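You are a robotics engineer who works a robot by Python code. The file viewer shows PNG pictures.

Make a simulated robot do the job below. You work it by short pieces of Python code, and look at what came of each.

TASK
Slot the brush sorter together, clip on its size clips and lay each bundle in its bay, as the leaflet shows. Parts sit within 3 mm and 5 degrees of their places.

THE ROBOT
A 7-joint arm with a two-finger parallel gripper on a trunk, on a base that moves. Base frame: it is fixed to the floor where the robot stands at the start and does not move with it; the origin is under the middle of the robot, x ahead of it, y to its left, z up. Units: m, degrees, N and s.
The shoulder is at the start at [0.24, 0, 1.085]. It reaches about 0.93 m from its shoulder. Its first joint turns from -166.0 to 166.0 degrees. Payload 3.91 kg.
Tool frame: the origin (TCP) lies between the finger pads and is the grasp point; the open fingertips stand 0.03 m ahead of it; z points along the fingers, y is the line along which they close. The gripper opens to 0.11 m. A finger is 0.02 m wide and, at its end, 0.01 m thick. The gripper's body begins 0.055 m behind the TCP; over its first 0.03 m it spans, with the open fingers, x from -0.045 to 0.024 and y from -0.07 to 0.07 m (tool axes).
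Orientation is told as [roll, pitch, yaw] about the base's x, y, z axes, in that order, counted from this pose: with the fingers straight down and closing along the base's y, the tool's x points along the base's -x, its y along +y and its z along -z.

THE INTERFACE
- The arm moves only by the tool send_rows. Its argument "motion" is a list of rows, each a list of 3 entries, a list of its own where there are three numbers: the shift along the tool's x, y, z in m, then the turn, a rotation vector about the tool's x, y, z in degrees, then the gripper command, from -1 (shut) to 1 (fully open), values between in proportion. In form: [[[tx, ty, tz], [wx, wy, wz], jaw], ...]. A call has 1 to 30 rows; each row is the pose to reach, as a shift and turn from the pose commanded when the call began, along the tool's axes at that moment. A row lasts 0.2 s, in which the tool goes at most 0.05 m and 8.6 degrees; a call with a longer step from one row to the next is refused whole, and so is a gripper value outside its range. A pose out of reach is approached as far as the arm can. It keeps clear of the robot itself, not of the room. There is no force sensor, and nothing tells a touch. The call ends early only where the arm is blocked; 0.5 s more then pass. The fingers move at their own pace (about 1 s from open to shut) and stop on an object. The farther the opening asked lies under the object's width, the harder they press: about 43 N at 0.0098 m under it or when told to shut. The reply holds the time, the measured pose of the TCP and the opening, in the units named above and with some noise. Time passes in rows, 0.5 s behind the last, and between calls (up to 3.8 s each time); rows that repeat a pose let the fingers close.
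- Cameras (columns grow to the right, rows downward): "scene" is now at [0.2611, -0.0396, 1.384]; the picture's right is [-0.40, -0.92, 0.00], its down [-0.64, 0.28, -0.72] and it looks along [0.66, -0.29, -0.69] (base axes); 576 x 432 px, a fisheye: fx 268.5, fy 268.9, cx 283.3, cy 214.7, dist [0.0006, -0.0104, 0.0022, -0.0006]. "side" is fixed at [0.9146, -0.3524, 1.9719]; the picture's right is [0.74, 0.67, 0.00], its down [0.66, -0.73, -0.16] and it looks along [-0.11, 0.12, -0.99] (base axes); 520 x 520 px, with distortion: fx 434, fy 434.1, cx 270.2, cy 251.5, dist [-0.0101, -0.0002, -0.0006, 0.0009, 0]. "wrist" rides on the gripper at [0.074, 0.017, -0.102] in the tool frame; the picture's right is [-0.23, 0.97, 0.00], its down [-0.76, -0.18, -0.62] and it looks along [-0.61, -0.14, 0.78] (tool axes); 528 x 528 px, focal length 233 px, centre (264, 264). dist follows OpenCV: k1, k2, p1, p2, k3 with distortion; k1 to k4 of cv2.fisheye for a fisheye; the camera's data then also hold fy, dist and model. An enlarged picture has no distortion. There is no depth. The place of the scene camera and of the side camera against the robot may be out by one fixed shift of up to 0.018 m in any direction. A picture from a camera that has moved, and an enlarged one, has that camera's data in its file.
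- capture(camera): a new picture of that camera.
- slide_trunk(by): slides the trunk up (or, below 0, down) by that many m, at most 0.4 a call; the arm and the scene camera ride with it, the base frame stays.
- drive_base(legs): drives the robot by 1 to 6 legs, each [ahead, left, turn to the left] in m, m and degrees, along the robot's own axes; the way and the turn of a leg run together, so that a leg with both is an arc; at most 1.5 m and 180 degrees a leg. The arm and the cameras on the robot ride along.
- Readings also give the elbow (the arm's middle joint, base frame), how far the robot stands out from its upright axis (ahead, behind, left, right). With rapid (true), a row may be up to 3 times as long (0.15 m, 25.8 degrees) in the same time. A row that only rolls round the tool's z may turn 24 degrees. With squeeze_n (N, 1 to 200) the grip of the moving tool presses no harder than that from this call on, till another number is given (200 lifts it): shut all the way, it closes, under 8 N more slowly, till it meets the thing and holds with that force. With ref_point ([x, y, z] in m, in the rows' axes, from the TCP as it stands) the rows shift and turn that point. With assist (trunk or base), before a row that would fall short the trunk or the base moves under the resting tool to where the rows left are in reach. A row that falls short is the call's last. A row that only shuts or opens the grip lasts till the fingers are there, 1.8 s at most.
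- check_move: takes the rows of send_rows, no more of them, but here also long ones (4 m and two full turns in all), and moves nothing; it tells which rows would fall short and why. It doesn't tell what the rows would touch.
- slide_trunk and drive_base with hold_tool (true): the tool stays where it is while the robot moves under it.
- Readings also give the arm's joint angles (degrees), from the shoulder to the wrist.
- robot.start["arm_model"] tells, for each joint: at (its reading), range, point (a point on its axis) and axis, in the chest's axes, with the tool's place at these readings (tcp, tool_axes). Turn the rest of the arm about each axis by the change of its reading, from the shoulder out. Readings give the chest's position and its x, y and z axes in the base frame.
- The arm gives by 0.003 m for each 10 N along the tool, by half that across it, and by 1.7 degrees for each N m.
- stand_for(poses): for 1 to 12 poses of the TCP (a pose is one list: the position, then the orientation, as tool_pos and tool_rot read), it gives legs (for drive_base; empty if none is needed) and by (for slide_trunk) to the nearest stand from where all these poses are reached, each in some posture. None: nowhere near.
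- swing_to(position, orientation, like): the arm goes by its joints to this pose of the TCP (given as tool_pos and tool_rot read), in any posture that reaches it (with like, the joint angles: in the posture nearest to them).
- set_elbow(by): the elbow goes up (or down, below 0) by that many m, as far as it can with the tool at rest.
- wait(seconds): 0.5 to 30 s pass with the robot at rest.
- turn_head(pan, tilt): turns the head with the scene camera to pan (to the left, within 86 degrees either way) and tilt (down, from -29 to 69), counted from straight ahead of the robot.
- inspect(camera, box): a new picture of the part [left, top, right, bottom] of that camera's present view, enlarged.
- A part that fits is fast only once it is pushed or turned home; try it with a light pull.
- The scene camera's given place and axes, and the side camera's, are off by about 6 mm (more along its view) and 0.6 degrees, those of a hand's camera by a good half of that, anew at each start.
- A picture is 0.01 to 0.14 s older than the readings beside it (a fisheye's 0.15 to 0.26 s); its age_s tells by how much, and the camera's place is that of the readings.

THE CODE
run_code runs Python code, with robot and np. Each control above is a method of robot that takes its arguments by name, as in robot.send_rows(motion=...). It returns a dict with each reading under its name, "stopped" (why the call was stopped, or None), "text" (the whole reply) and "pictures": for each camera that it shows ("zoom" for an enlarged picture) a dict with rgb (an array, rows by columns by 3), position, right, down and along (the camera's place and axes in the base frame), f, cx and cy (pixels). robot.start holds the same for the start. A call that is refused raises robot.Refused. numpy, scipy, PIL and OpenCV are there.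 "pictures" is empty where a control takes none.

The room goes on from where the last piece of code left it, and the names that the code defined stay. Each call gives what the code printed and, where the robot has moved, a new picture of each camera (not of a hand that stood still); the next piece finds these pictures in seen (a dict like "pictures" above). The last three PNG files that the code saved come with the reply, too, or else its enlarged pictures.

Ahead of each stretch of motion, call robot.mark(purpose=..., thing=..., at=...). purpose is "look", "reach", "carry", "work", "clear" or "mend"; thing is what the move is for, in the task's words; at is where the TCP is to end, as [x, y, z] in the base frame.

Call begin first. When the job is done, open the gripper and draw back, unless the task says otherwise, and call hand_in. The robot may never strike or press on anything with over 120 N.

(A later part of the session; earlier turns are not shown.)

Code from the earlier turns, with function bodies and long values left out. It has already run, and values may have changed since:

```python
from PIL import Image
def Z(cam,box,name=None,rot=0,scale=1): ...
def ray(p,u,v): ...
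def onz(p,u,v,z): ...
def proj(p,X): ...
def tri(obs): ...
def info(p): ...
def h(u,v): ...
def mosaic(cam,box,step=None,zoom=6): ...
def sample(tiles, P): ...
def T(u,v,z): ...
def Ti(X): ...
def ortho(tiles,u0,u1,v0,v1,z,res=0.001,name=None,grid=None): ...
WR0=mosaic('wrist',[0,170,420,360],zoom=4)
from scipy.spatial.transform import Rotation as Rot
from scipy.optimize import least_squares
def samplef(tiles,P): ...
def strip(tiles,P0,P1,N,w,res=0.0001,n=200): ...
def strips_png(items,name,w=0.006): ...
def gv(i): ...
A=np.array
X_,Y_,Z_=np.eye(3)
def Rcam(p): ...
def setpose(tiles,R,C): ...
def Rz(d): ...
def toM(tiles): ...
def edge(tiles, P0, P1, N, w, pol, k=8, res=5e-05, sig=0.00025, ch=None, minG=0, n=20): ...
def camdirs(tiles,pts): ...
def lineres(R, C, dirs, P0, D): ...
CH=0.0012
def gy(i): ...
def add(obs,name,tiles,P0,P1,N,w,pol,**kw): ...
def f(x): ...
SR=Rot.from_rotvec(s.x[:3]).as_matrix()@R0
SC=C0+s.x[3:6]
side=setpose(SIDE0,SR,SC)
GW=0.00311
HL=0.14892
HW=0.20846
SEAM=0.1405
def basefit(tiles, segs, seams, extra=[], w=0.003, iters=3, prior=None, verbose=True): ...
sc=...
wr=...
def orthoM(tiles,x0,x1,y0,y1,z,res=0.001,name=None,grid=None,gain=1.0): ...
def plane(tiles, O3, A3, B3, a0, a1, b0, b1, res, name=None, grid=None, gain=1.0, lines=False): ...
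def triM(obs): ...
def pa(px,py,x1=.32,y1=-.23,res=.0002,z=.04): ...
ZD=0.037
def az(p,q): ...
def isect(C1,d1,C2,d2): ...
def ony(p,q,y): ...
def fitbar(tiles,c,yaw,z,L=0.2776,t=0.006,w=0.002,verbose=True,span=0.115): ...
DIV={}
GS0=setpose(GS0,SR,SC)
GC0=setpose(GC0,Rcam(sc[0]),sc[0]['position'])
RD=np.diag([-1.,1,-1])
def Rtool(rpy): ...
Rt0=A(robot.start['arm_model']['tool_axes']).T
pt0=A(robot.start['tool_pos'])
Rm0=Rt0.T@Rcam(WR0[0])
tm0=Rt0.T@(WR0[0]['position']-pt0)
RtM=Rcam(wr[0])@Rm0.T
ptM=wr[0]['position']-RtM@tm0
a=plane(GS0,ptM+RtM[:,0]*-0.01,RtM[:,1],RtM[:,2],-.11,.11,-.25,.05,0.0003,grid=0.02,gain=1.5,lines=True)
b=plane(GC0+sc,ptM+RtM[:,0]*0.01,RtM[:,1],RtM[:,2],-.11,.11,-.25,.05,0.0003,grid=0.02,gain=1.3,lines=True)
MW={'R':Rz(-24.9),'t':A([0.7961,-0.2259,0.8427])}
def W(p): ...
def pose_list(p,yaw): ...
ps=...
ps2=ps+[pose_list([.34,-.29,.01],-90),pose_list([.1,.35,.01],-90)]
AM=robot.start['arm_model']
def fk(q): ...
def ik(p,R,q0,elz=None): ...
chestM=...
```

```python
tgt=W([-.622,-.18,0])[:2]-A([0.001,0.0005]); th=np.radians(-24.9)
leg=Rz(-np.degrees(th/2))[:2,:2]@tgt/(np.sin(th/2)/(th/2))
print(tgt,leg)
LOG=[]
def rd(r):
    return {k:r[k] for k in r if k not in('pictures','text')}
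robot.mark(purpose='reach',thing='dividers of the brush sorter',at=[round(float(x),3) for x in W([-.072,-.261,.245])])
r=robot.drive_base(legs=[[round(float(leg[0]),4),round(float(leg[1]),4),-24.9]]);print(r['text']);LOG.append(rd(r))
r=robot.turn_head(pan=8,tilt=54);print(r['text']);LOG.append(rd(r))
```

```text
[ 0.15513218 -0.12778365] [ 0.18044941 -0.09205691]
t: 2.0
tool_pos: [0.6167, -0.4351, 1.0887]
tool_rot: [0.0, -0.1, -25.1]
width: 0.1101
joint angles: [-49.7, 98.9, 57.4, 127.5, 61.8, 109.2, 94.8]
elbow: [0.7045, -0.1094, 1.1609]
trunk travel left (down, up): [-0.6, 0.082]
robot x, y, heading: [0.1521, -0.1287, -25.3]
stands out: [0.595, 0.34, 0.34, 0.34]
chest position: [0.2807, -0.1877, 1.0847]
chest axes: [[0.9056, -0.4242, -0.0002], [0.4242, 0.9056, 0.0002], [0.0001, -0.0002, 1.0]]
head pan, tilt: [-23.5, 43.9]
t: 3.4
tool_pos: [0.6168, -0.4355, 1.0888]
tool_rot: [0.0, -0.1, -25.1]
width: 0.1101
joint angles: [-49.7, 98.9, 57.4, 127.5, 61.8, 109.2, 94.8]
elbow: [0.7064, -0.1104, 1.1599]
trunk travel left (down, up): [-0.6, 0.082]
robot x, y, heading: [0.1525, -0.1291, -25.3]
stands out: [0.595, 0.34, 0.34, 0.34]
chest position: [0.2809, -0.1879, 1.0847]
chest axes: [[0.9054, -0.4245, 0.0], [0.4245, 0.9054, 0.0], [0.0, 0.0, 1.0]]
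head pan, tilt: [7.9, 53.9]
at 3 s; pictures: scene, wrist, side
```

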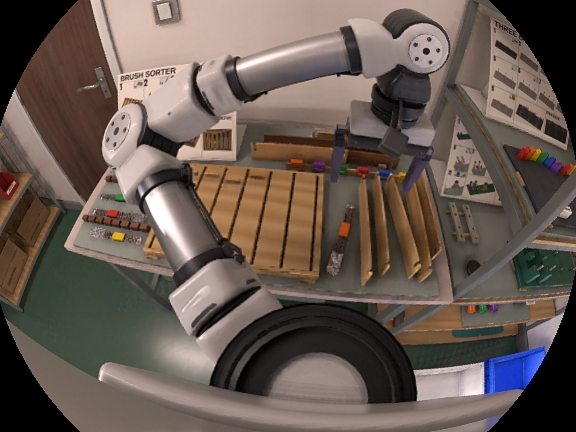

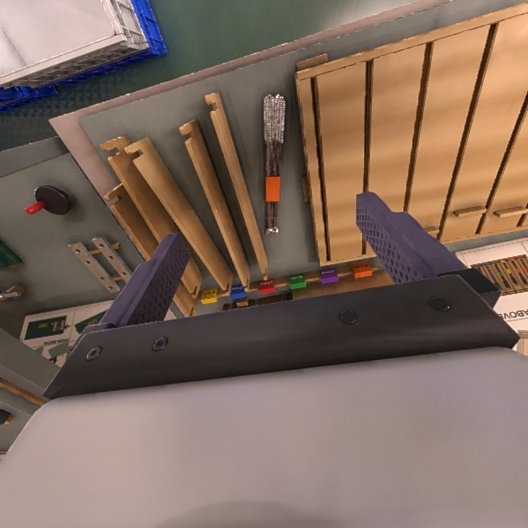

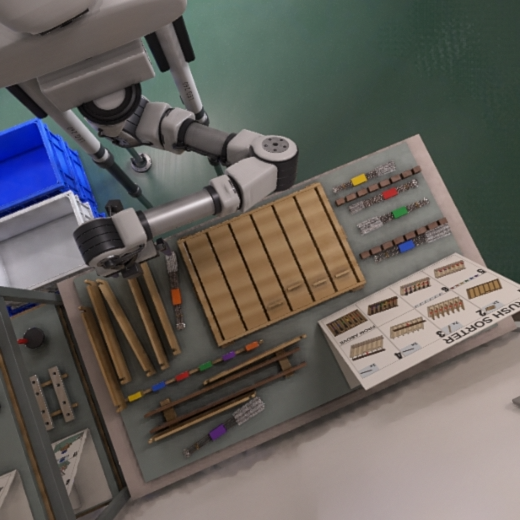

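```python
print(info(seen['wrist']));print(info(seen['scene']))
WR1=mosaic('wrist',[80,10,528,320],zoom=4)
SC1=mosaic('scene',[140,100,450,300])
print(len(WR1),len(SC1),info(WR1[0]),info(SC1[0]))
w1=toM(WR1);c1=toM(SC1)
print(w1[0]['position'],c1[0]['position'])
orthoM(w1,-.2,.25,-.55,.25,0,0.0007,'a.png',0.05);orthoM(c1,-.2,.25,-.55,.25,0,0.0007,'b.png',0.05);
```

```text
{'position': array([ 0.5585, -0.3872,  1.1903]), 'right': array([ 6.186e-01,  7.857e-01, -1.000e-04]), 'down': array([ 0.614 , -0.4833,  0.624 ]), 'along': array([ 0.4903, -0.3861, -0.7814]), 'f': 233.3, 'cx': 264.0, 'cy': 264.0, 'age_s': 0.03}
{'position': array([ 0.3916, -0.2269,  1.3677]), 'right': array([-0.2953, -0.9554,  0.    ]), 'down': array([-0.7724,  0.2388, -0.5885]), 'along': array([ 0.5623, -0.1738, -0.8085]), 'f': 268.5, 'cx': 283.3, 'cy': 214.7, 'fy': 268.9, 'dist': array([ 0.0006, -0.0104,  0.0022, -0.0006]), 'model': 'fisheye', 'age_s': 0.201}
12 12 {'position': array([ 0.5585, -0.3872,  1.1903]), 'right': array([ 6.186e-01,  7.857e-01, -1.000e-04]), 'down': array([ 0.614 , -0.4833,  0.624 ]), 'along': array([ 0.4903, -0.3861, -0.7814]), 'f': 933.0, 'cx': 736.0, 'cy': 1016.0, 'age_s': 0.03} {'position': array([ 0.3916, -0.2269,  1.3677]), 'right': array([-0.2953, -0.9554,  0.    ]), 'down': array([-0.7724,  0.2388, -0.5885]), 'along': array([ 0.5623, -0.1738, -0.8085]), 'f': 1254.6, 'cx': 799.6, 'cy': 651.4, 'age_s': 0.201}
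[-0.14760058 -0.24634431  0.3476    ] [-0.36647827 -0.17121603  0.525     ]
at 3 s; pictures: a.png, b.png
```

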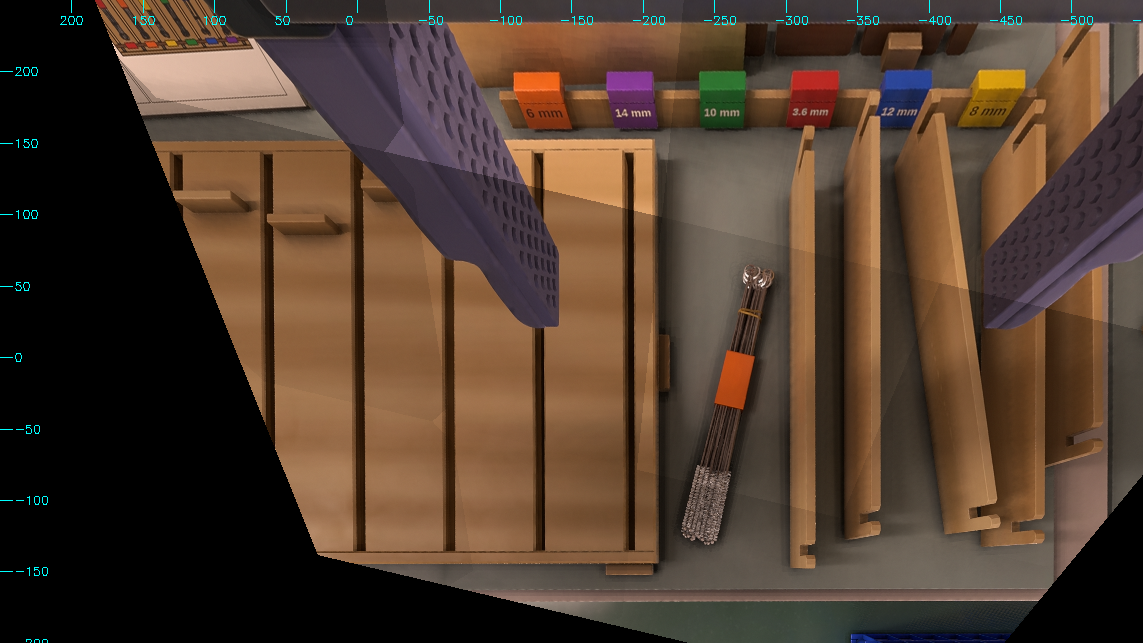

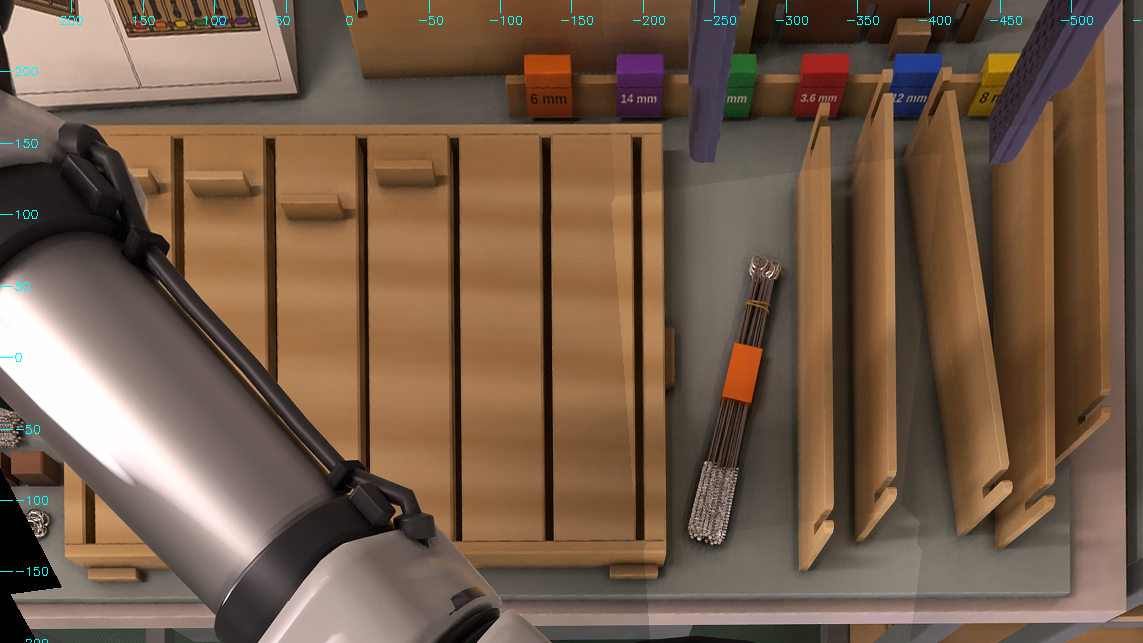

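```python
def silh(C,c,yaw,z,half=0.115,t=0.006):
    D=A([np.cos(np.radians(yaw)),np.sin(np.radians(yaw)),0]);N=np.cross(Z_,D);c3=A([c[0],c[1],z])
    sg=-np.sign((C-c3)@N); return (c3-D*half+N*sg*t/2,c3+D*half+N*sg*t/2,N*sg,-1,1.0)
def base_edges(C,grooves=range(7)):
    E=[]
    for i in grooves:
        dy=C[1]-gy(i)
        for sgn in ([-1,1] if abs(dy)<0.01 else [int(np.sign(dy))]):
            steep=abs(dy)<C[2]
            if steep: E.append((A([-.135,gy(i)+sgn*GW,-CH]),A([.135,gy(i)+sgn*GW,-CH]),Y_*sgn,1,1.0))
    for sg in (-1,1):
        for b in range(6):
            E.append((A([sg*SEAM,gy(b)-.008,-0.0003]),A([sg*SEAM,gy(b+1)+.008,-0.0003]),X_,'dark',0.4))
        # outer silhouettes
        if (C[0]*sg<HL-0.005):
            st=abs(sg*HL-C[0])<C[2]
            P=A([sg*HL,0,-CH]) if st else A([sg*(HL-CH),0,0])
            E.append((P-Y_*.16,P+Y_*.16,X_*sg,-1,0.7))
        if (C[1]*sg<HW-0.005):
            st=abs(sg*HW-C[1])<C[2]
            P=A([0,sg*HW,-CH]) if st else A([0,sg*(HW-CH),0])
            E.append((P-X_*.14,P-X_*.03,Y_*sg,-1,0.7));E.append((P+X_*.03,P+X_*.14,Y_*sg,-1,0.7))
    return E
def posefit(tiles,efun,w=0.003,iters=4,verbose=True,mask=None,pr=(1.0,1.0),ret=False,minG=8):
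    for it in range(iters):
        R0=Rcam(tiles[0]);C0=tiles[0]['position'];ob=[]
        for P0,P1,N,pol,wt in efun(C0):
            L=np.linalg.norm(P1-P0)
            if pol=='dark': e=edge(tiles,P0,P1,N,w,pol,k=1,n=60,sig=0.0004)
            else: e=edge(tiles,P0,P1,N,w,pol,k=max(1,int(L/0.025)),minG=minG)
            if e:
                d=camdirs(tiles,[x[0] for x in e])
                if mask is not None: d=d[mask(d)]
                if len(d): ob.append((d,P0,(P1-P0)/L,wt))
        def f(x):
            R=Rot.from_rotvec(x[:3]).as_matrix()@R0;C=C0+x[3:6]
            r=[lineres(R,C,d,P,D)*1e3*wt for d,P,D,wt in ob]
            r.append(x[:3]*pr[0]); r.append(x[3:]*pr[1])
            return np.concatenate(r)
        s=least_squares(f,np.zeros(6),loss='cauchy',f_scale=0.4 if it==0 else 0.08,x_scale=1e-3)
        tiles=setpose(tiles,Rot.from_rotvec(s.x[:3]).as_matrix()@R0,C0+s.x[3:6])
        w=max(w*0.5,0.0008)
    cov=np.linalg.inv(s.jac.T@s.jac)*0.06**2
    if verbose:
        print('n',len(s.fun),'med',np.median(abs(s.fun)).round(3),'out',(abs(s.fun)>0.3).sum(),'sd',np.degrees(np.sqrt(np.diag(cov))[:3]).round(3),(np.sqrt(np.diag(cov))[3:]*1e3).round(2),'C',tiles[0]['position'].round(4))
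    return (tiles,cov) if ret else tiles
def shift(tiles,d): return setpose(tiles,Rcam(tiles[0]),tiles[0]['position']+A(d))
ef=lambda C: base_edges(C)+[silh(C,*DIV[k],ZD) for k in (1,2,4)]
w1=posefit(shift(w1,[-.003,.0015,0]),ef,w=0.004,iters=5)
c1=posefit(shift(c1,[-.008,.005,-.003]),ef,w=0.005,iters=6)
a=orthoM(w1,-.2,.25,-.55,.25,0,0.0007);b=orthoM(c1,-.2,.25,-.55,.25,0,0.0007,grid=0.05);Image.fromarray(a//2+b//2).save('a.png')
# tool pose by nominal mount
Rm=Rm0;tm=A([.074,.017,-.102])
RtM=Rcam(w1[0])@Rm.T; ptM=w1[0]['position']-RtM@tm
print(ptM,Rot.from_matrix(RtM@RD).as_euler('xyz',degrees=True))
Rr=Rtool(r['tool_rot']);print(Rr.T@(WR1[0]['position']-A(r['tool_pos'])),np.degrees(Rot.from_matrix(Rm.T@Rr.T@Rcam(WR1[0])).as_rotvec()))
a=plane(w1,ptM+RtM[:,0]*0.01,RtM[:,1],RtM[:,2],-.08,.08,-.06,.04,0.00015,grid=0.01,gain=1.5,lines=True)
b=plane(c1,ptM+RtM[:,0]*0.01,RtM[:,1],RtM[:,2],-.08,.08,-.06,.04,0.00015,grid=0.01,gain=1.5,lines=True)
Image.fromarray(np.vstack([a,b])).save('b.png')
```

```text
n 88 med 0.025 out 1 sd [0.011 0.018 0.008] [0.16 0.07 0.07] C [-0.1497 -0.2477  0.3492]
n 115 med 0.031 out 0 sd [0.009 0.017 0.008] [0.19 0.1  0.11] C [-0.3752 -0.1595  0.5208]
[-0.07663485 -0.2645897   0.24655229] [ 0.26018546  0.45195865 -0.30118704]
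[ 0.07310623  0.01900815 -0.10162775] [0.11982036 0.02073741 0.00542305]
at 3 s; pictures: a.png, b.png
```

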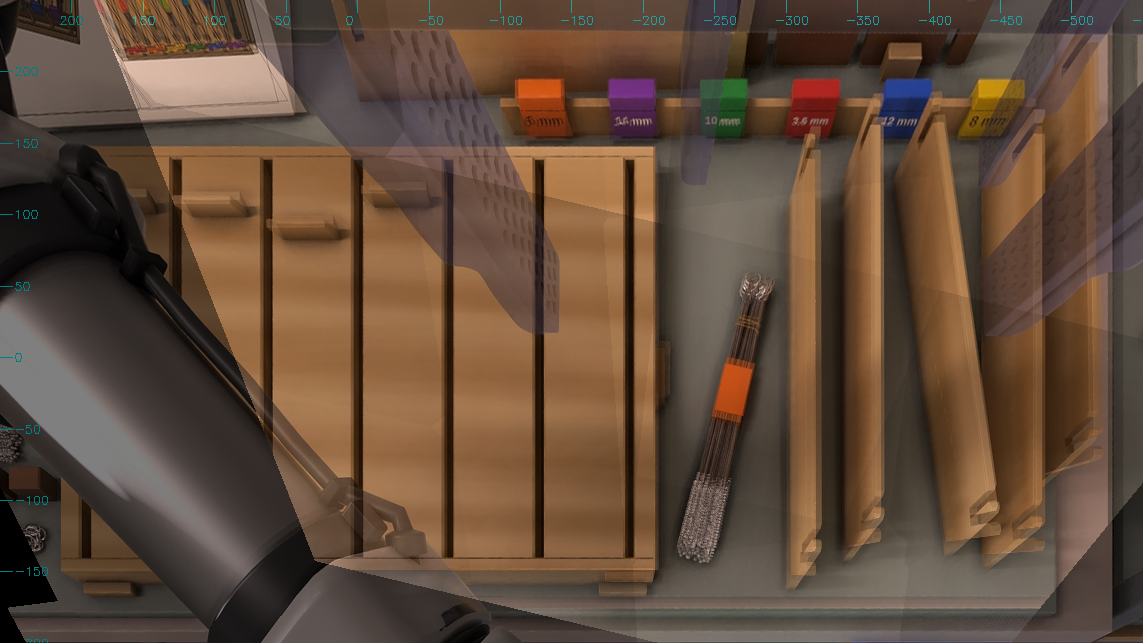

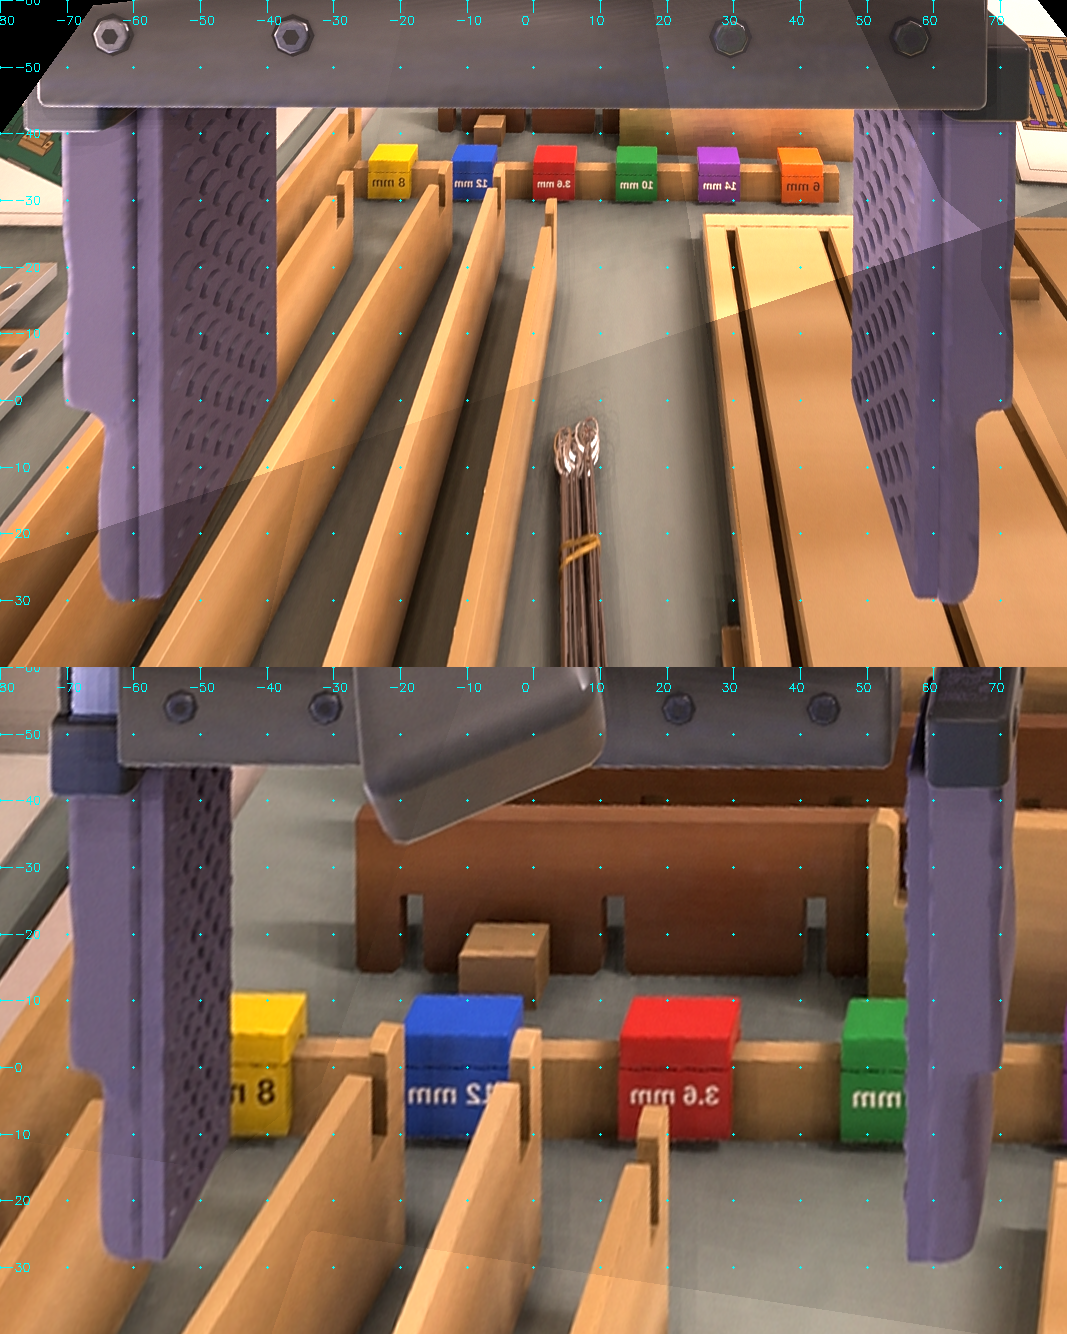

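```python
MW={'R':Rz(-25.0),'t':A([0.79825,-0.22876,0.8407])}
def Wi(p): return MW['R'].T@(A(p,float)-MW['t'])
def RM(yaw,roll=0,pitch=0): return Rot.from_euler('xyz',[roll,pitch,0],degrees=True).as_matrix()@Rz(yaw)@RD   # tool axes in M (roll, pitch about M's x, y)
def eulM(R):
    Q=R@RD; yaw=np.degrees(np.arctan2(Q[1,0],Q[0,0])); rv=np.degrees(Rot.from_matrix(Q@Rz(-yaw)).as_rotvec()); return A([rv[0],rv[1],(yaw+90)%360-90])
S={'p':A([0.61675,-0.4353,1.08875]),'R':Rtool([0,-0.05,-25.1]),'w':0.11}   # commanded pose, world
def jaw(w): return float(np.clip(2*w/0.11-1,-1,1))
def cmdM(): return Wi(S['p']),MW['R'].T@S['R']
def measM(r): return Wi(r['tool_pos']),MW['R'].T@Rtool(r['tool_rot'])
def plan(wps,vmax=0.22,wmax=41,acc=0.45):
    # wps: dicts p (M), R (M), w, blend, v ; returns samples (p,R,w) in M
    p0,R0=cmdM(); P=[p0];Q=[np.zeros(3)];Wd=[S['w']];Vv=[];B=[0];Rl=R0
    for w_ in wps:
        P.append(A(w_['p'],float));Rn=w_.get('R',Rl)
        rv=Rot.from_matrix(Rn@Rl.T).as_rotvec()
        if 'dir' in w_ and rv[2]*w_['dir']<0: rv=rv*(1-2*np.pi/np.linalg.norm(rv))
        Q.append(rv);Rl=Rn;Wd.append(w_.get('w',Wd[-1]));Vv.append(w_.get('v',vmax));B.append(w_.get('blend',0))
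    n=len(P)-1;Ls=[np.linalg.norm(P[i+1]-P[i]) for i in range(n)]
    # dense path in weights over the segments
    ws=[];vs=[]
    def wt(i,f): x=np.zeros(n);x[:i]=1;x[i]=f;return x
    fa=[0]*n;fb=[1]*n
    for i in range(1,n):
        if B[i]>0: fb[i-1]=1-min(0.5 if i>1 else 0.9,B[i]/max(Ls[i-1],1e-6));fa[i]=min(0.5 if i<n-1 else 0.9,B[i]/max(Ls[i],1e-6))
    for i in range(n):
        for f in np.linspace(fa[i],fb[i],120,endpoint=(i==n-1)): ws.append(wt(i,f));vs.append(Vv[i])
        if i<n-1 and B[i+1]>0:
            a,b,c=wt(i,fb[i]),wt(i,1),wt(i+1,fa[i+1])
            for t in np.linspace(0,1,60,endpoint=False): ws.append((1-t)**2*a+2*t*(1-t)*b+t*t*c);vs.append(Vv[i]*(1-t)+Vv[i+1]*t)
    ws=A(ws);dP=np.diff(A(P),axis=0);pos=p0+ws@dP;ang=ws@np.degrees(np.linalg.norm(A(Q[1:]),axis=1))
    dl=np.linalg.norm(np.diff(pos,axis=0),axis=1);da=np.diff(ang)
    ds=np.maximum(np.maximum(dl,da*vmax/wmax),1e-9)
    v=np.r_[np.minimum(vmax,A(vs[1:])*ds/np.maximum(dl,1e-9)),0];v[0]=0
    for i in range(1,len(v)): v[i]=min(v[i],np.sqrt(v[i-1]**2+2*acc*ds[i-1]))
    for i in range(len(v)-2,-1,-1): v[i]=min(v[i],np.sqrt(v[i+1]**2+2*acc*ds[i]))
    t=np.r_[0,np.cumsum(ds/np.maximum((v[1:]+v[:-1])/2,1e-6))];N=int(np.ceil(t[-1]/0.2))
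    out=[]
    for k in range(1,N+1):
        x=A([np.interp(k*t[-1]/N,t,ws[:,j]) for j in range(n)]);R=R0
        for j in range(n): R=Rot.from_rotvec(Q[j+1]*x[j]).as_matrix()@R
        out.append((p0+x@dP,R,float(Wd[0]+x@np.diff(Wd))))
    return out
def rows_of(smp):
    p0,R0=cmdM()
    return [[(R0.T@(p-p0)).round(6).tolist(),np.degrees(Rot.from_matrix(R0.T@R).as_rotvec()).round(4).tolist(),round(jaw(w),4)] for p,R,w in smp]
def send(smp,**kw):
    global LAST
    while smp:
        part,smp=smp[:30],smp[30:]
        r=robot.send_rows(motion=rows_of(part),**kw);LAST=r
        p,R,w=part[-1];S.update(p=W(p),R=MW['R']@R,w=w);LOG.append(dict(rd(r),cmd=dict(S)))
        pm,Rm_=measM(r)
        print('t',r['t'],'rows',len(part),'stopped',r['stopped'],'| cmd',(p*1e3).round(1),eulM(R).round(2),'| meas-cmd',((pm-p)*1e3).round(1),np.degrees(Rot.from_matrix(Rm_@R.T).as_rotvec()).round(2),'w',r['width'],'q',r['joint angles'],'chest z',r['chest position'][2])
        if r['stopped']: print(r['text']);break
    return r
def hold(w,n=1): p,R=cmdM(); return [(p,R,w)]*n
def mark(purpose,thing,p): robot.mark(purpose=purpose,thing=thing,at=[round(float(x),4) for x in W(p)])
def check(smp): print(len(smp),robot.check_move(motion=rows_of(smp[:30]))['text'])
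c,yaw=DIV[1]
smp=plan([dict(p=[c[0],c[1],0.088],R=RM(179.0+0*yaw),w=0.022,dir=1)])
smp=plan([dict(p=[c[0],c[1],0.088],R=RM(180+yaw),w=0.022,dir=1)])
print(A([eulM(s[1])[2] for s in smp]).round(1)); check(smp)
```

```text
[  1.5   6.3  13.9  21.9  29.9  37.9  45.9  54.   62.   70.   78.   86.
  94.  102.  110.  118.1 126.1 134.1 142.1 150.1 158.1 166.1 173.7 178.5
 180.1]
25 would fall short: row 25 (row 25: joint 7 at its end (1 is at the shoulder); short by 0.0 m and 105.0 degrees; another posture of the arm reaches the last pose; with assist the robot looks for a place from which the rows are in reach)
at 3 s; pictures: scene, wrist, side
```

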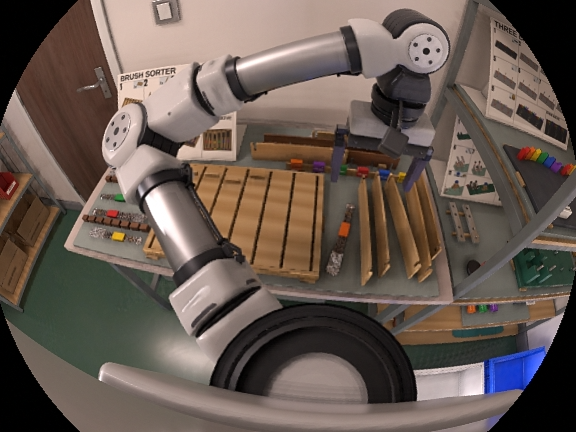

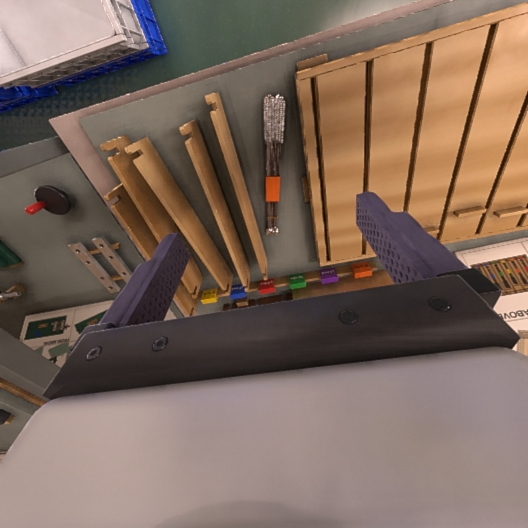

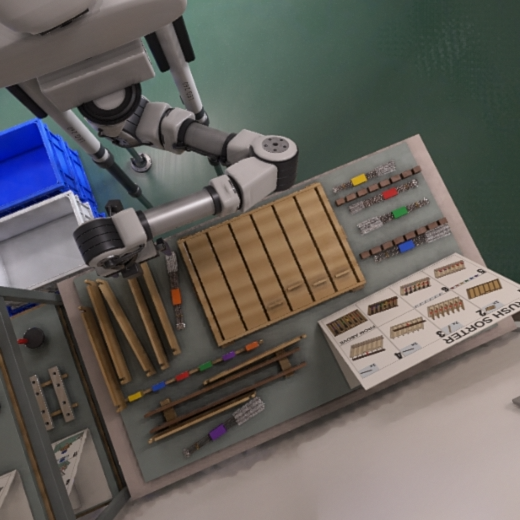

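```python
def rows_of(smp):
    p0,R0=cmdM();out=[];prev=np.zeros(3)
    for p,R,w in smp:
        rv=Rot.from_matrix(R0.T@R).as_rotvec();n=np.linalg.norm(rv)
        if n>1:
            alt=rv*(1-2*np.pi/n)
            if np.linalg.norm(alt-prev)<np.linalg.norm(rv-prev): rv=alt
        prev=rv
        out.append([(R0.T@(p-p0)).round(6).tolist(),np.degrees(rv).round(4).tolist(),round(jaw(w),4)])
    return out
def ok(smp):
    t=robot.check_move(motion=rows_of(smp[:30]))['text']
    if 'would fall short' in t and 'no row' not in t.lower() and 'none' not in t.lower(): print(t); return False
    return True
check(smp)
if ok(smp):
    mark('reach','divider 1',smp[-1][0]); r=send(smp)
```

```text
25 every row is in reach
t 8.7 rows 25 stopped None | cmd [ -13.7 -309.9   88. ] [ -0.     0.   180.13] | meas-cmd [-0.3  0.6 -1.8] [ 0.1   0.3  -0.03] w 0.0219 q [-44.4, 108.5, 92.0, 124.5, 75.5, 78.1, -78.5] chest z 1.0847
at 9 s; pictures: scene, wrist, side
```

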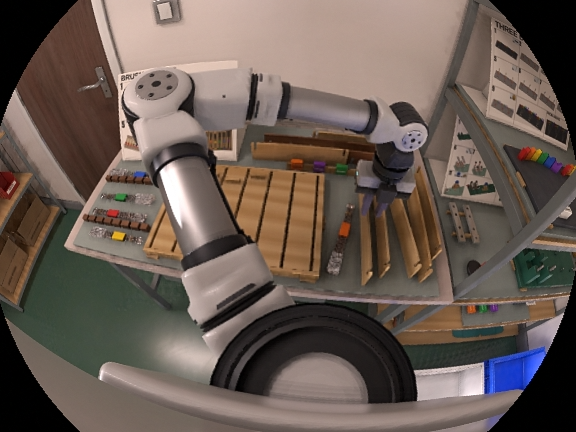

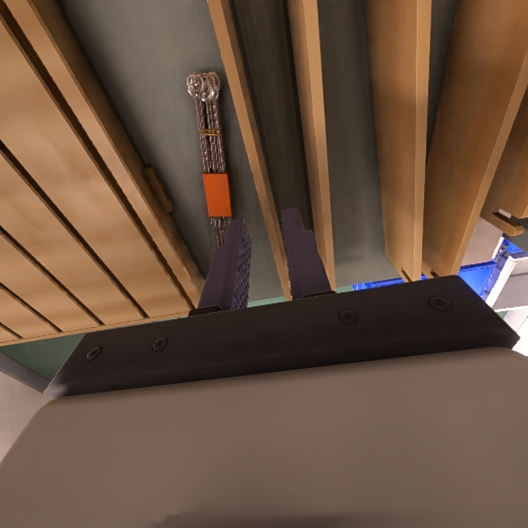

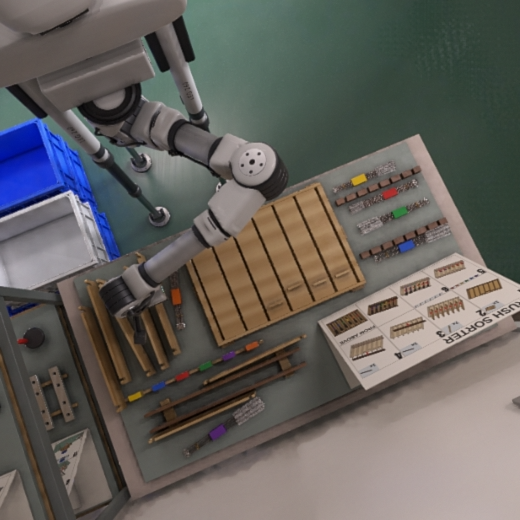

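```python
Rt=RM(-0.1,0,-0.05);HE={'R':Rt.T@Rcam(w1[0]),'t':Rt.T@(w1[0]['position']-A([-.0772,-.2639,.2481]))};print(HE['t'])
VIEWS=[dict(C=w1[0]['position'],R=Rcam(w1[0]),r=LOG[1],nom=info(WR1[0]))]
def wrist_tiles(boxes=None):
    boxes=boxes or [[x,y,x+190,y+190] for y in (0,165) for x in (0,169,338)]
    return [Z('wrist',b) for b in boxes]
def wrist_guess(tl,r=None):
    p,R=measM(r or LAST); return setpose(tl,R@HE['R'],p+R@HE['t'])
def tool_from_cam(t): R=Rcam(t[0])@HE['R'].T; return t[0]['position']-R@HE['t'],R
def wmask(width=None,held=None):
    def m(d):
        dt=d@HE['R'].T;C=HE['t'];wd=S['w'] if width is None else width
        good=np.ones(len(d),bool)
        # body edge
        zb=C[2]+dt[:,2]*(0.024-C[0])/np.minimum(dt[:,0],-1e-6); good&=zb>-0.053
        for x in np.linspace(-.011,.012,8):
            k=(x-C[0])/np.minimum(dt[:,0],-1e-6);y=C[1]+dt[:,1]*k;z=C[2]+dt[:,2]*k
            good&=~((z<0.032)&(abs(y)>wd/2-.0015)&(abs(y)<wd/2+np.where(z>0.003,.012,.018)))
        return good
    return m
def report(t,cov=None):
    p,R=tool_from_cam(t);pc,Rc=cmdM();pm,Rm_=measM(LAST)
    print('vis tool',(p*1e3).round(2),eulM(R).round(2),'| vis-cmd',((p-pc)*1e3).round(2),(eulM(R)-eulM(Rc)).round(2),'| vis-meas',((p-pm)*1e3).round(2),(eulM(R)-eulM(Rm_)).round(2))
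    return p,R
WT=wrist_tiles();w2=wrist_guess(WT)
ef=lambda C: base_edges(C)+[silh(C,*DIV[k],ZD) for k in (1,2,3,4,5)]
w2=posefit(w2,ef,w=0.003,iters=5,mask=wmask());report(w2)
orthoM(w2,-.2,.15,-.55,-.05,ZD,0.0004,'a.png',0.02);
SCt=[Z('scene',[345,150,441,246])];c2=setpose(SCt,Rcam(c1[0]),c1[0]['position']);print(info(SCt[0]))
p,R=tool_from_cam(w2)
a=plane(w2,p+R[:,0]*0.0106,R[:,1],R[:,2],-.04,.04,-.03,.06,0.0001,grid=0.01,gain=1.5,lines=True)
b=plane(c2,p-R[:,0]*0.0106,R[:,1],R[:,2],-.04,.04,-.03,.06,0.0001,grid=0.01,gain=1.5,lines=True)
Image.fromarray(np.hstack([a,b])).save('b.png')
```

```text
[ 0.07247939  0.01610499 -0.10117225]
n 36 med 0.014 out 0 sd [0.018 0.034 0.018] [0.31 0.06 0.06] C [ 0.0559 -0.3249  0.1887]
vis tool [ -17.1  -308.61   87.94] [  0.19   0.27 180.09] | vis-cmd [-3.35  1.26 -0.06] [ 0.19  0.27 -0.04] | vis-meas [-3.03  0.66  1.74] [ 0.09 -0.03 -0.01]
{'position': array([ 0.3915, -0.2269,  1.3677]), 'right': array([-0.2952, -0.9555,  0.    ]), 'down': array([-0.7725,  0.2386, -0.5885]), 'along': array([ 0.5623, -0.1737, -0.8085]), 'f': 1284.5, 'cx': -301.3, 'cy': 382.1, 'age_s': 0.175}
at 9 s; pictures: a.png, b.png
```

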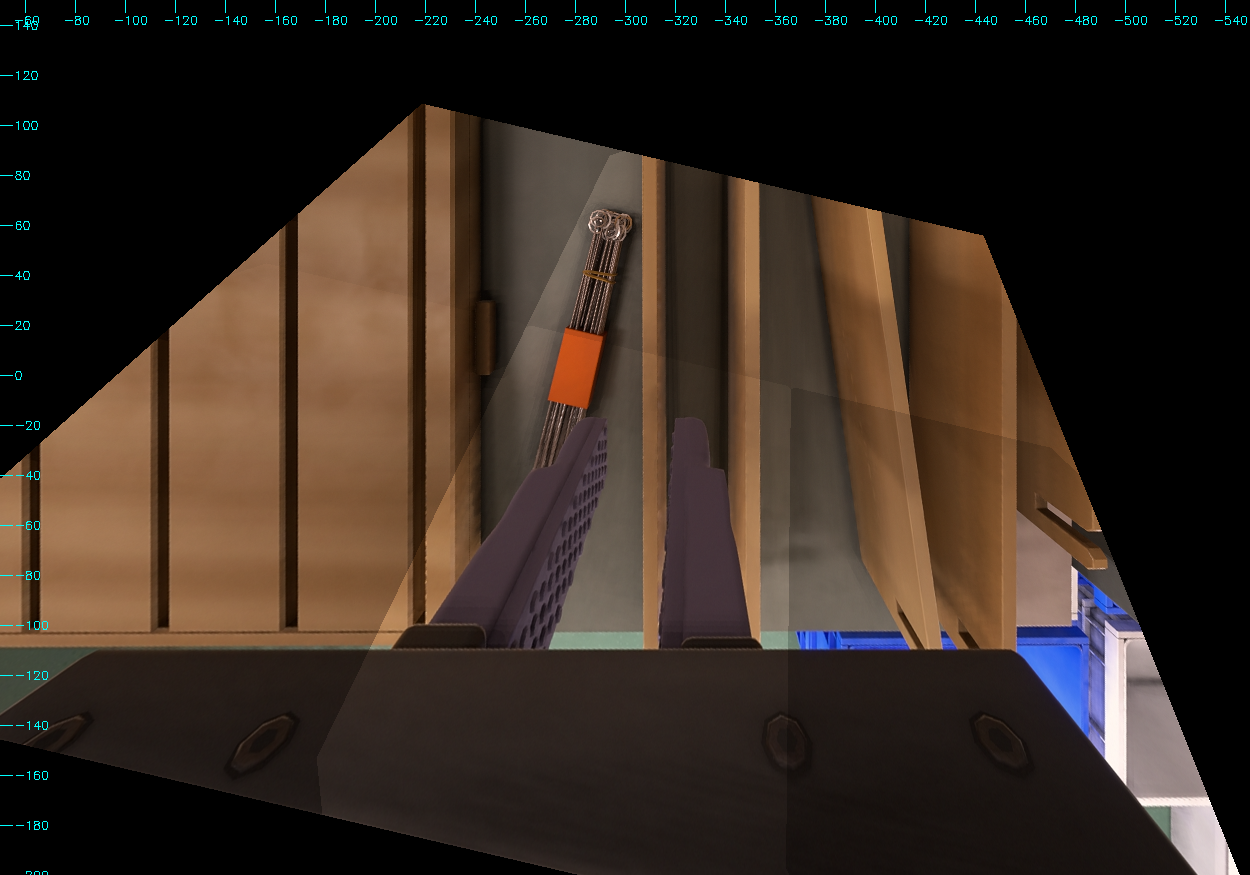

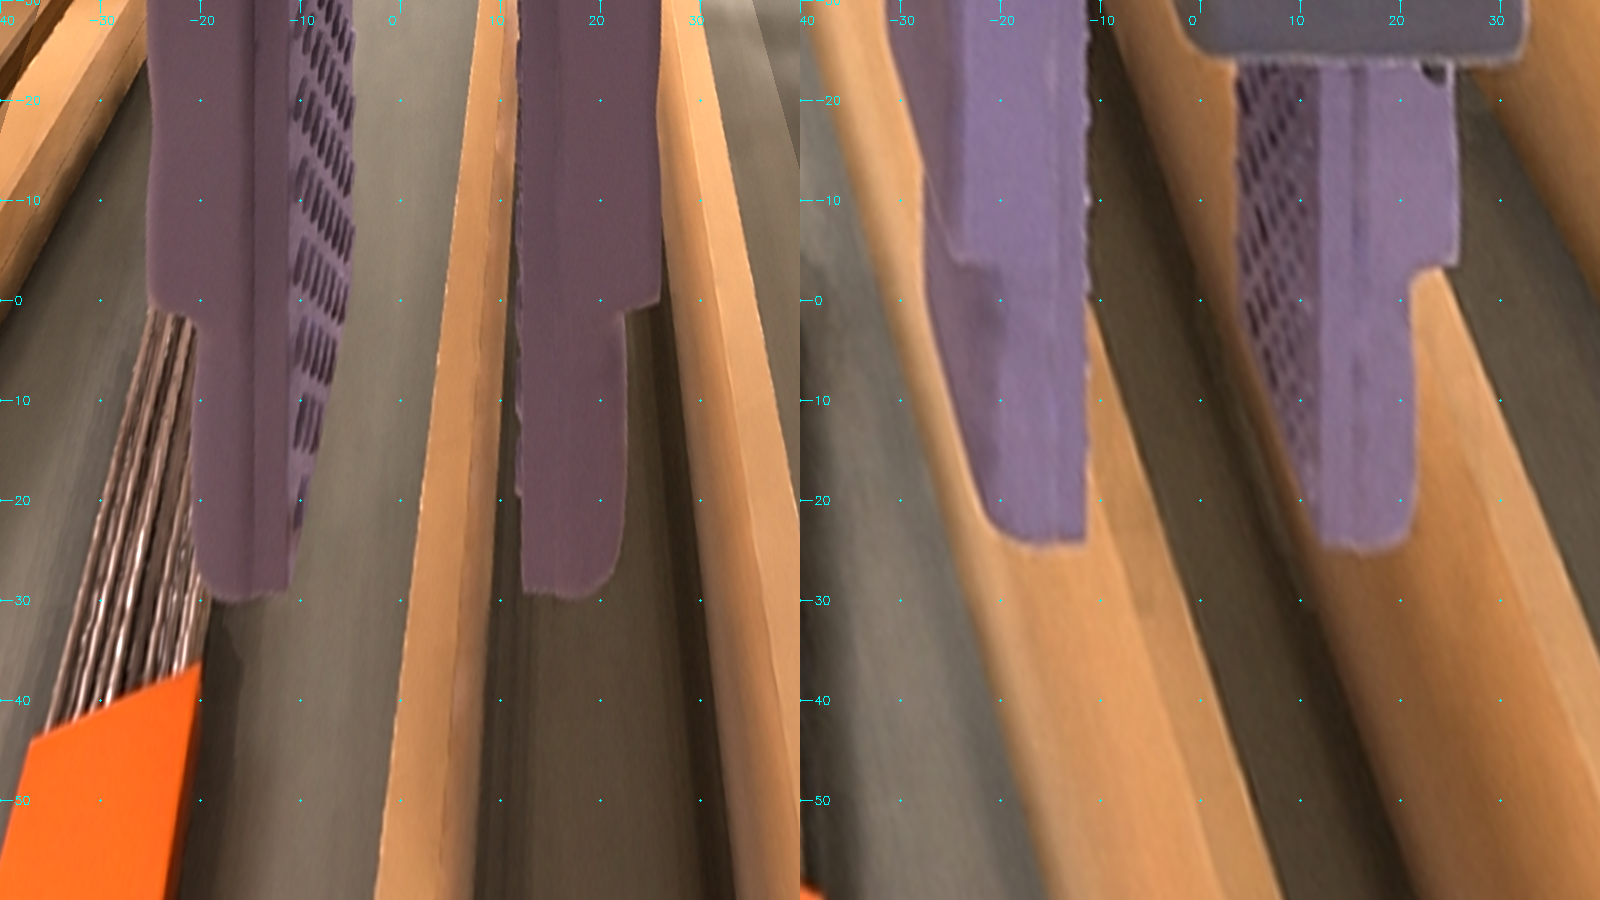

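```python
SCt=[Z('scene',b) for b in ([225,160,335,270],[235,200,335,300],[325,150,450,290])]
c2=posefit(setpose(SCt,Rcam(c1[0]),c1[0]['position']),lambda C: base_edges(C,range(3,7))+[silh(C,*DIV[k],ZD) for k in (3,4)],w=0.002,iters=4)
print(np.degrees(Rot.from_matrix(Rcam(c2[0])@Rcam(c1[0]).T).as_rotvec()))
SDt=setpose([Z('side',[100,265,187,352])],SR,SC)
p,R=tool_from_cam(w2)
a=plane(SDt,p+R[:,0]*0.0106,R[:,1],R[:,2],-.04,.04,-.03,.06,0.0001,grid=0.01,gain=1.5,lines=True)
b=plane(c2,p-R[:,0]*0.0106,R[:,1],R[:,2],-.04,.04,-.03,.06,0.0001,grid=0.01,gain=1.5,lines=True)
Image.fromarray(np.hstack([a,b])).save('b.png')
a=orthoM(w2,-.16,.04,-.3,-.12,0,0.00025,grid=0.02,gain=1.3);b=orthoM(side,-.16,.04,-.3,-.12,0,0.00025,grid=0.02,gain=1.3)
Image.fromarray(np.hstack([a,b])).save('a.png')
Image.fromarray(SDt[0]['rgb']).resize((1040,1040),Image.LANCZOS).save('c.png')
```

```text
n 78 med 0.039 out 0 sd [0.024 0.027 0.011] [0.27 0.24 0.21] C [-0.3748 -0.1596  0.521 ]
[0.04460227 0.08291118 0.08982587]
at 9 s; pictures: b.png, a.png, c.png
```

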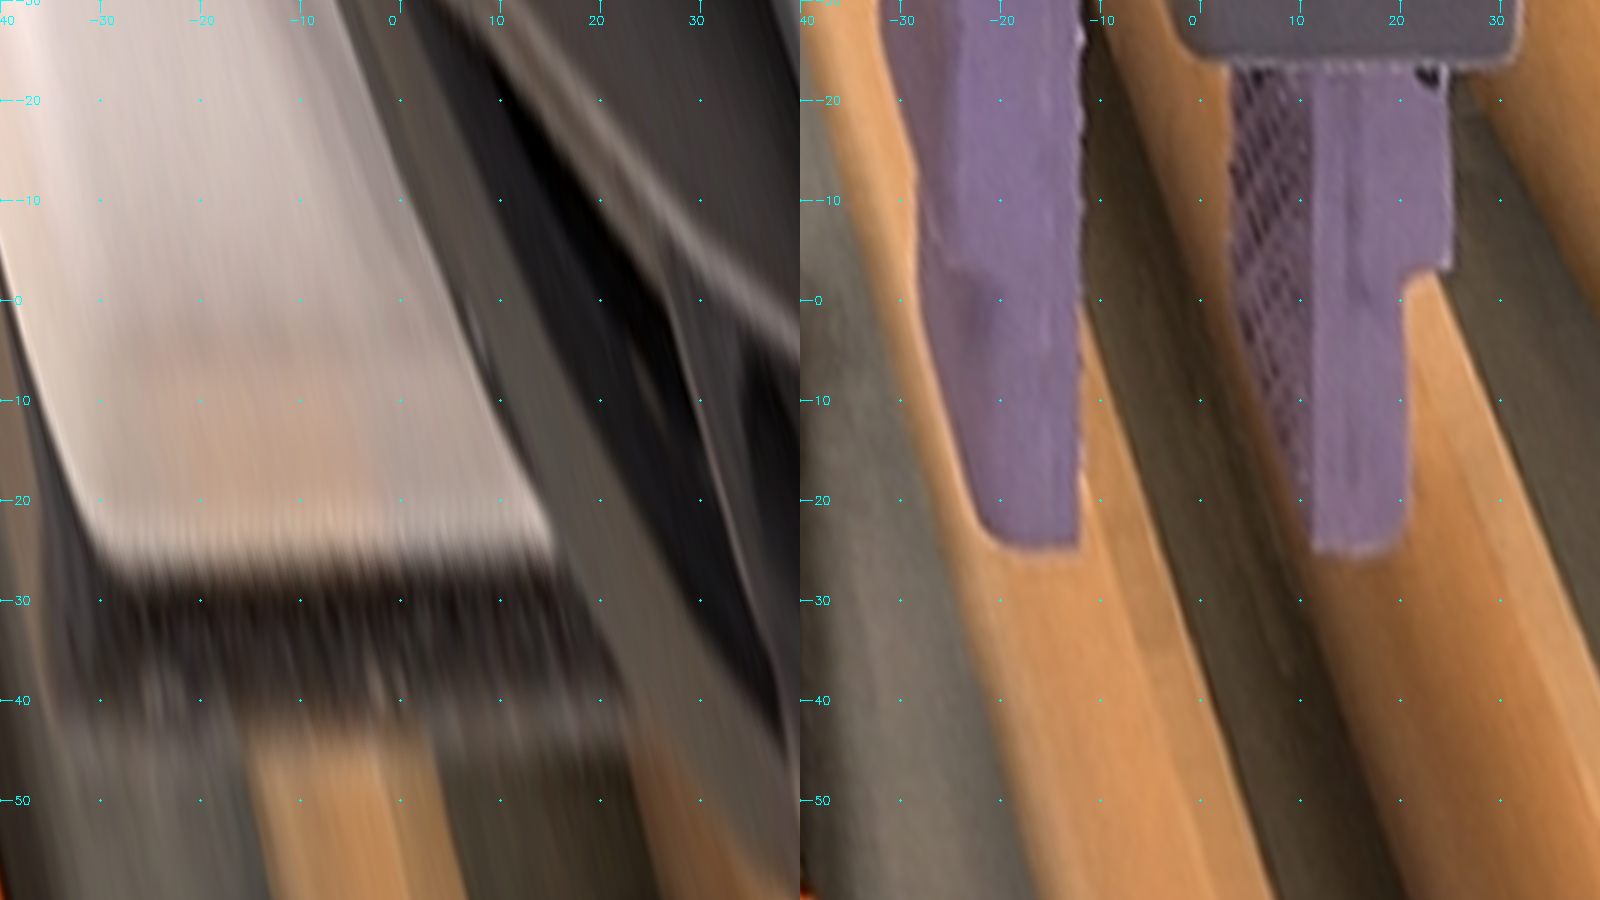

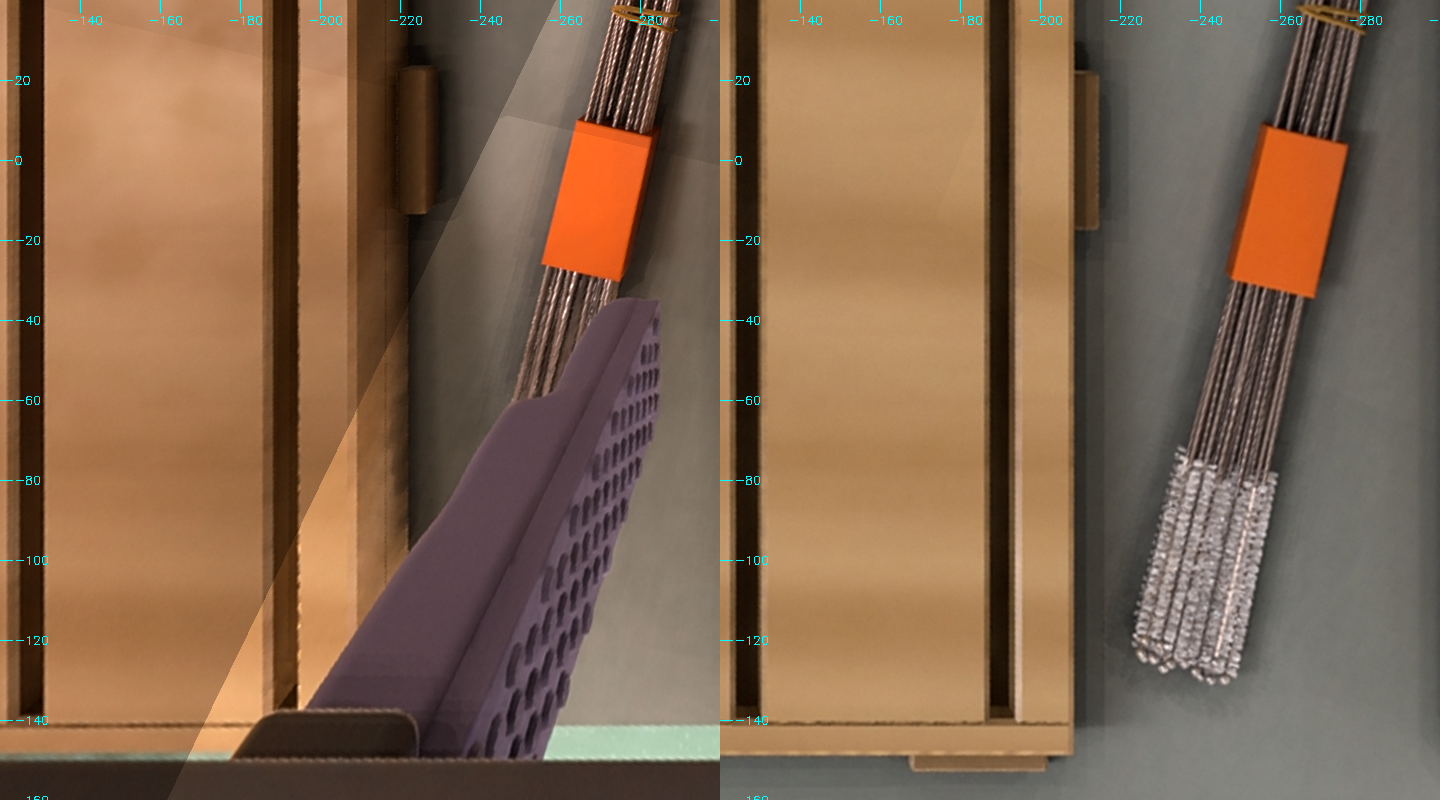

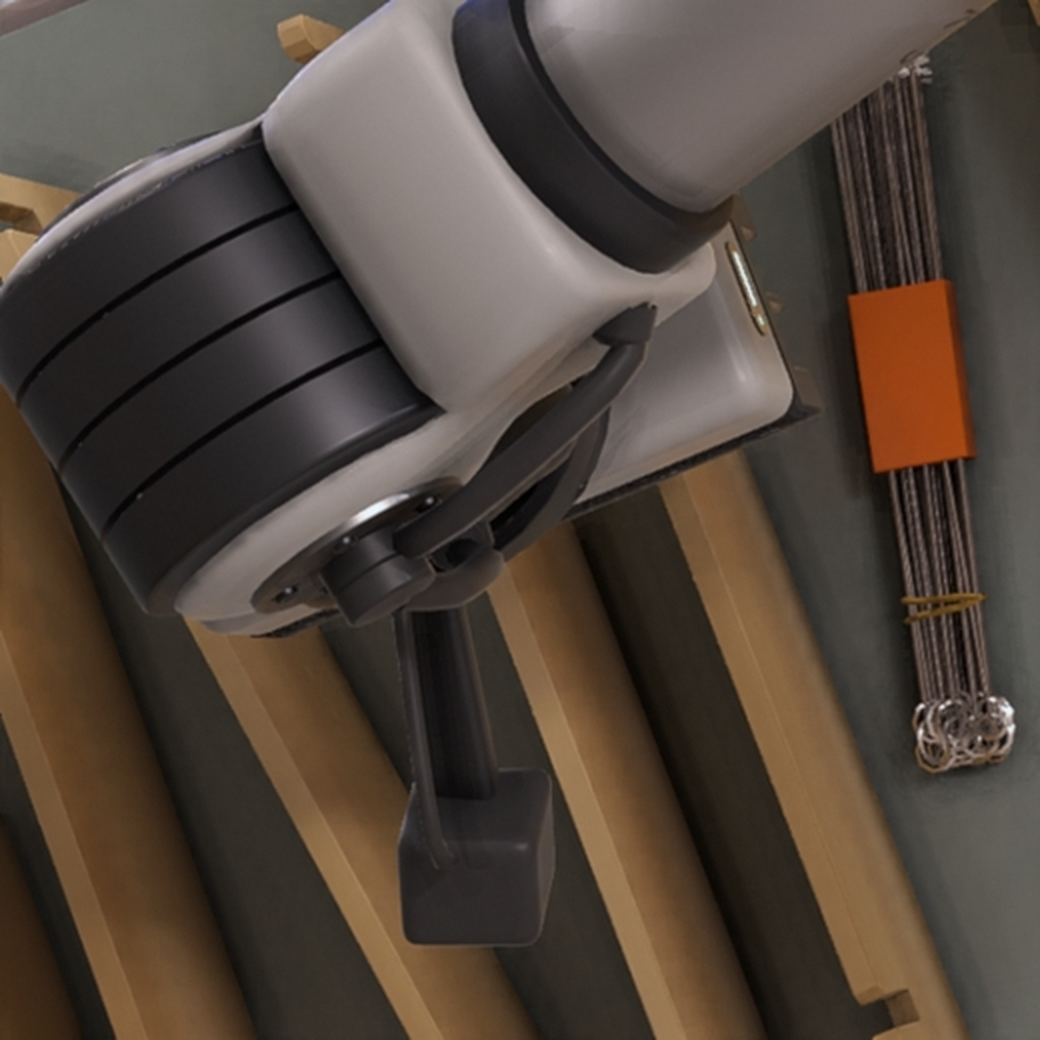

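```python
VIEWS.append(dict(C=w2[0]['position'],R=Rcam(w2[0]),r=LOG[-1],nom=info(WT[0])))
HE['t']=A([0.0712,0.0157,-0.1012])
p,R=cmdM()
g=p+A([0.0015,-0.001,-0.045])
mark('reach','divider 1',g)
r=send(plan([dict(p=g,v=0.12)])+[(g,R,0.0)])
WT=wrist_tiles();w3=wrist_guess(WT)
w3=posefit(w3,lambda C: base_edges(C)+[silh(C,*DIV[k],ZD) for k in (2,3,4,5)],w=0.003,iters=5,mask=wmask(0.006));p,R=report(w3)
orthoM(w3,-.16,.12,-.42,-.2,ZD,0.00025,'a.png',0.01);
sd=setpose([Z('side',[110,240,197,327]),Z('side',[130,295,217,382])],SR,SC)
orthoM(sd,-.16,.15,-.37,-.25,ZD,0.00025,'b.png',0.01);
```

```text
t 10.6 rows 5 stopped None | cmd [ -12.2 -310.9   43. ] [ -0.     0.   180.13] | meas-cmd [ 1.   2.9 -2.3] [ 0.1   0.3  -0.13] w 0.0048 q [-42.7, 105.6, 98.1, 124.8, 81.2, 74.7, -79.8] chest z 1.0847
n 20 med 0.003 out 0 sd [1.114 0.068 0.053] [16.61  2.88  2.5 ] C [ 0.0479 -0.3234  0.1455]
vis tool [ -23.7  -308.58   44.39] [ -0.52   0.22 179.97] | vis-cmd [-11.45   2.28   1.39] [-0.52  0.22 -0.16] | vis-meas [-12.44  -0.63   3.69] [-0.62 -0.08 -0.03]
at 11 s; pictures: scene, wrist, side, a.png, b.png
```

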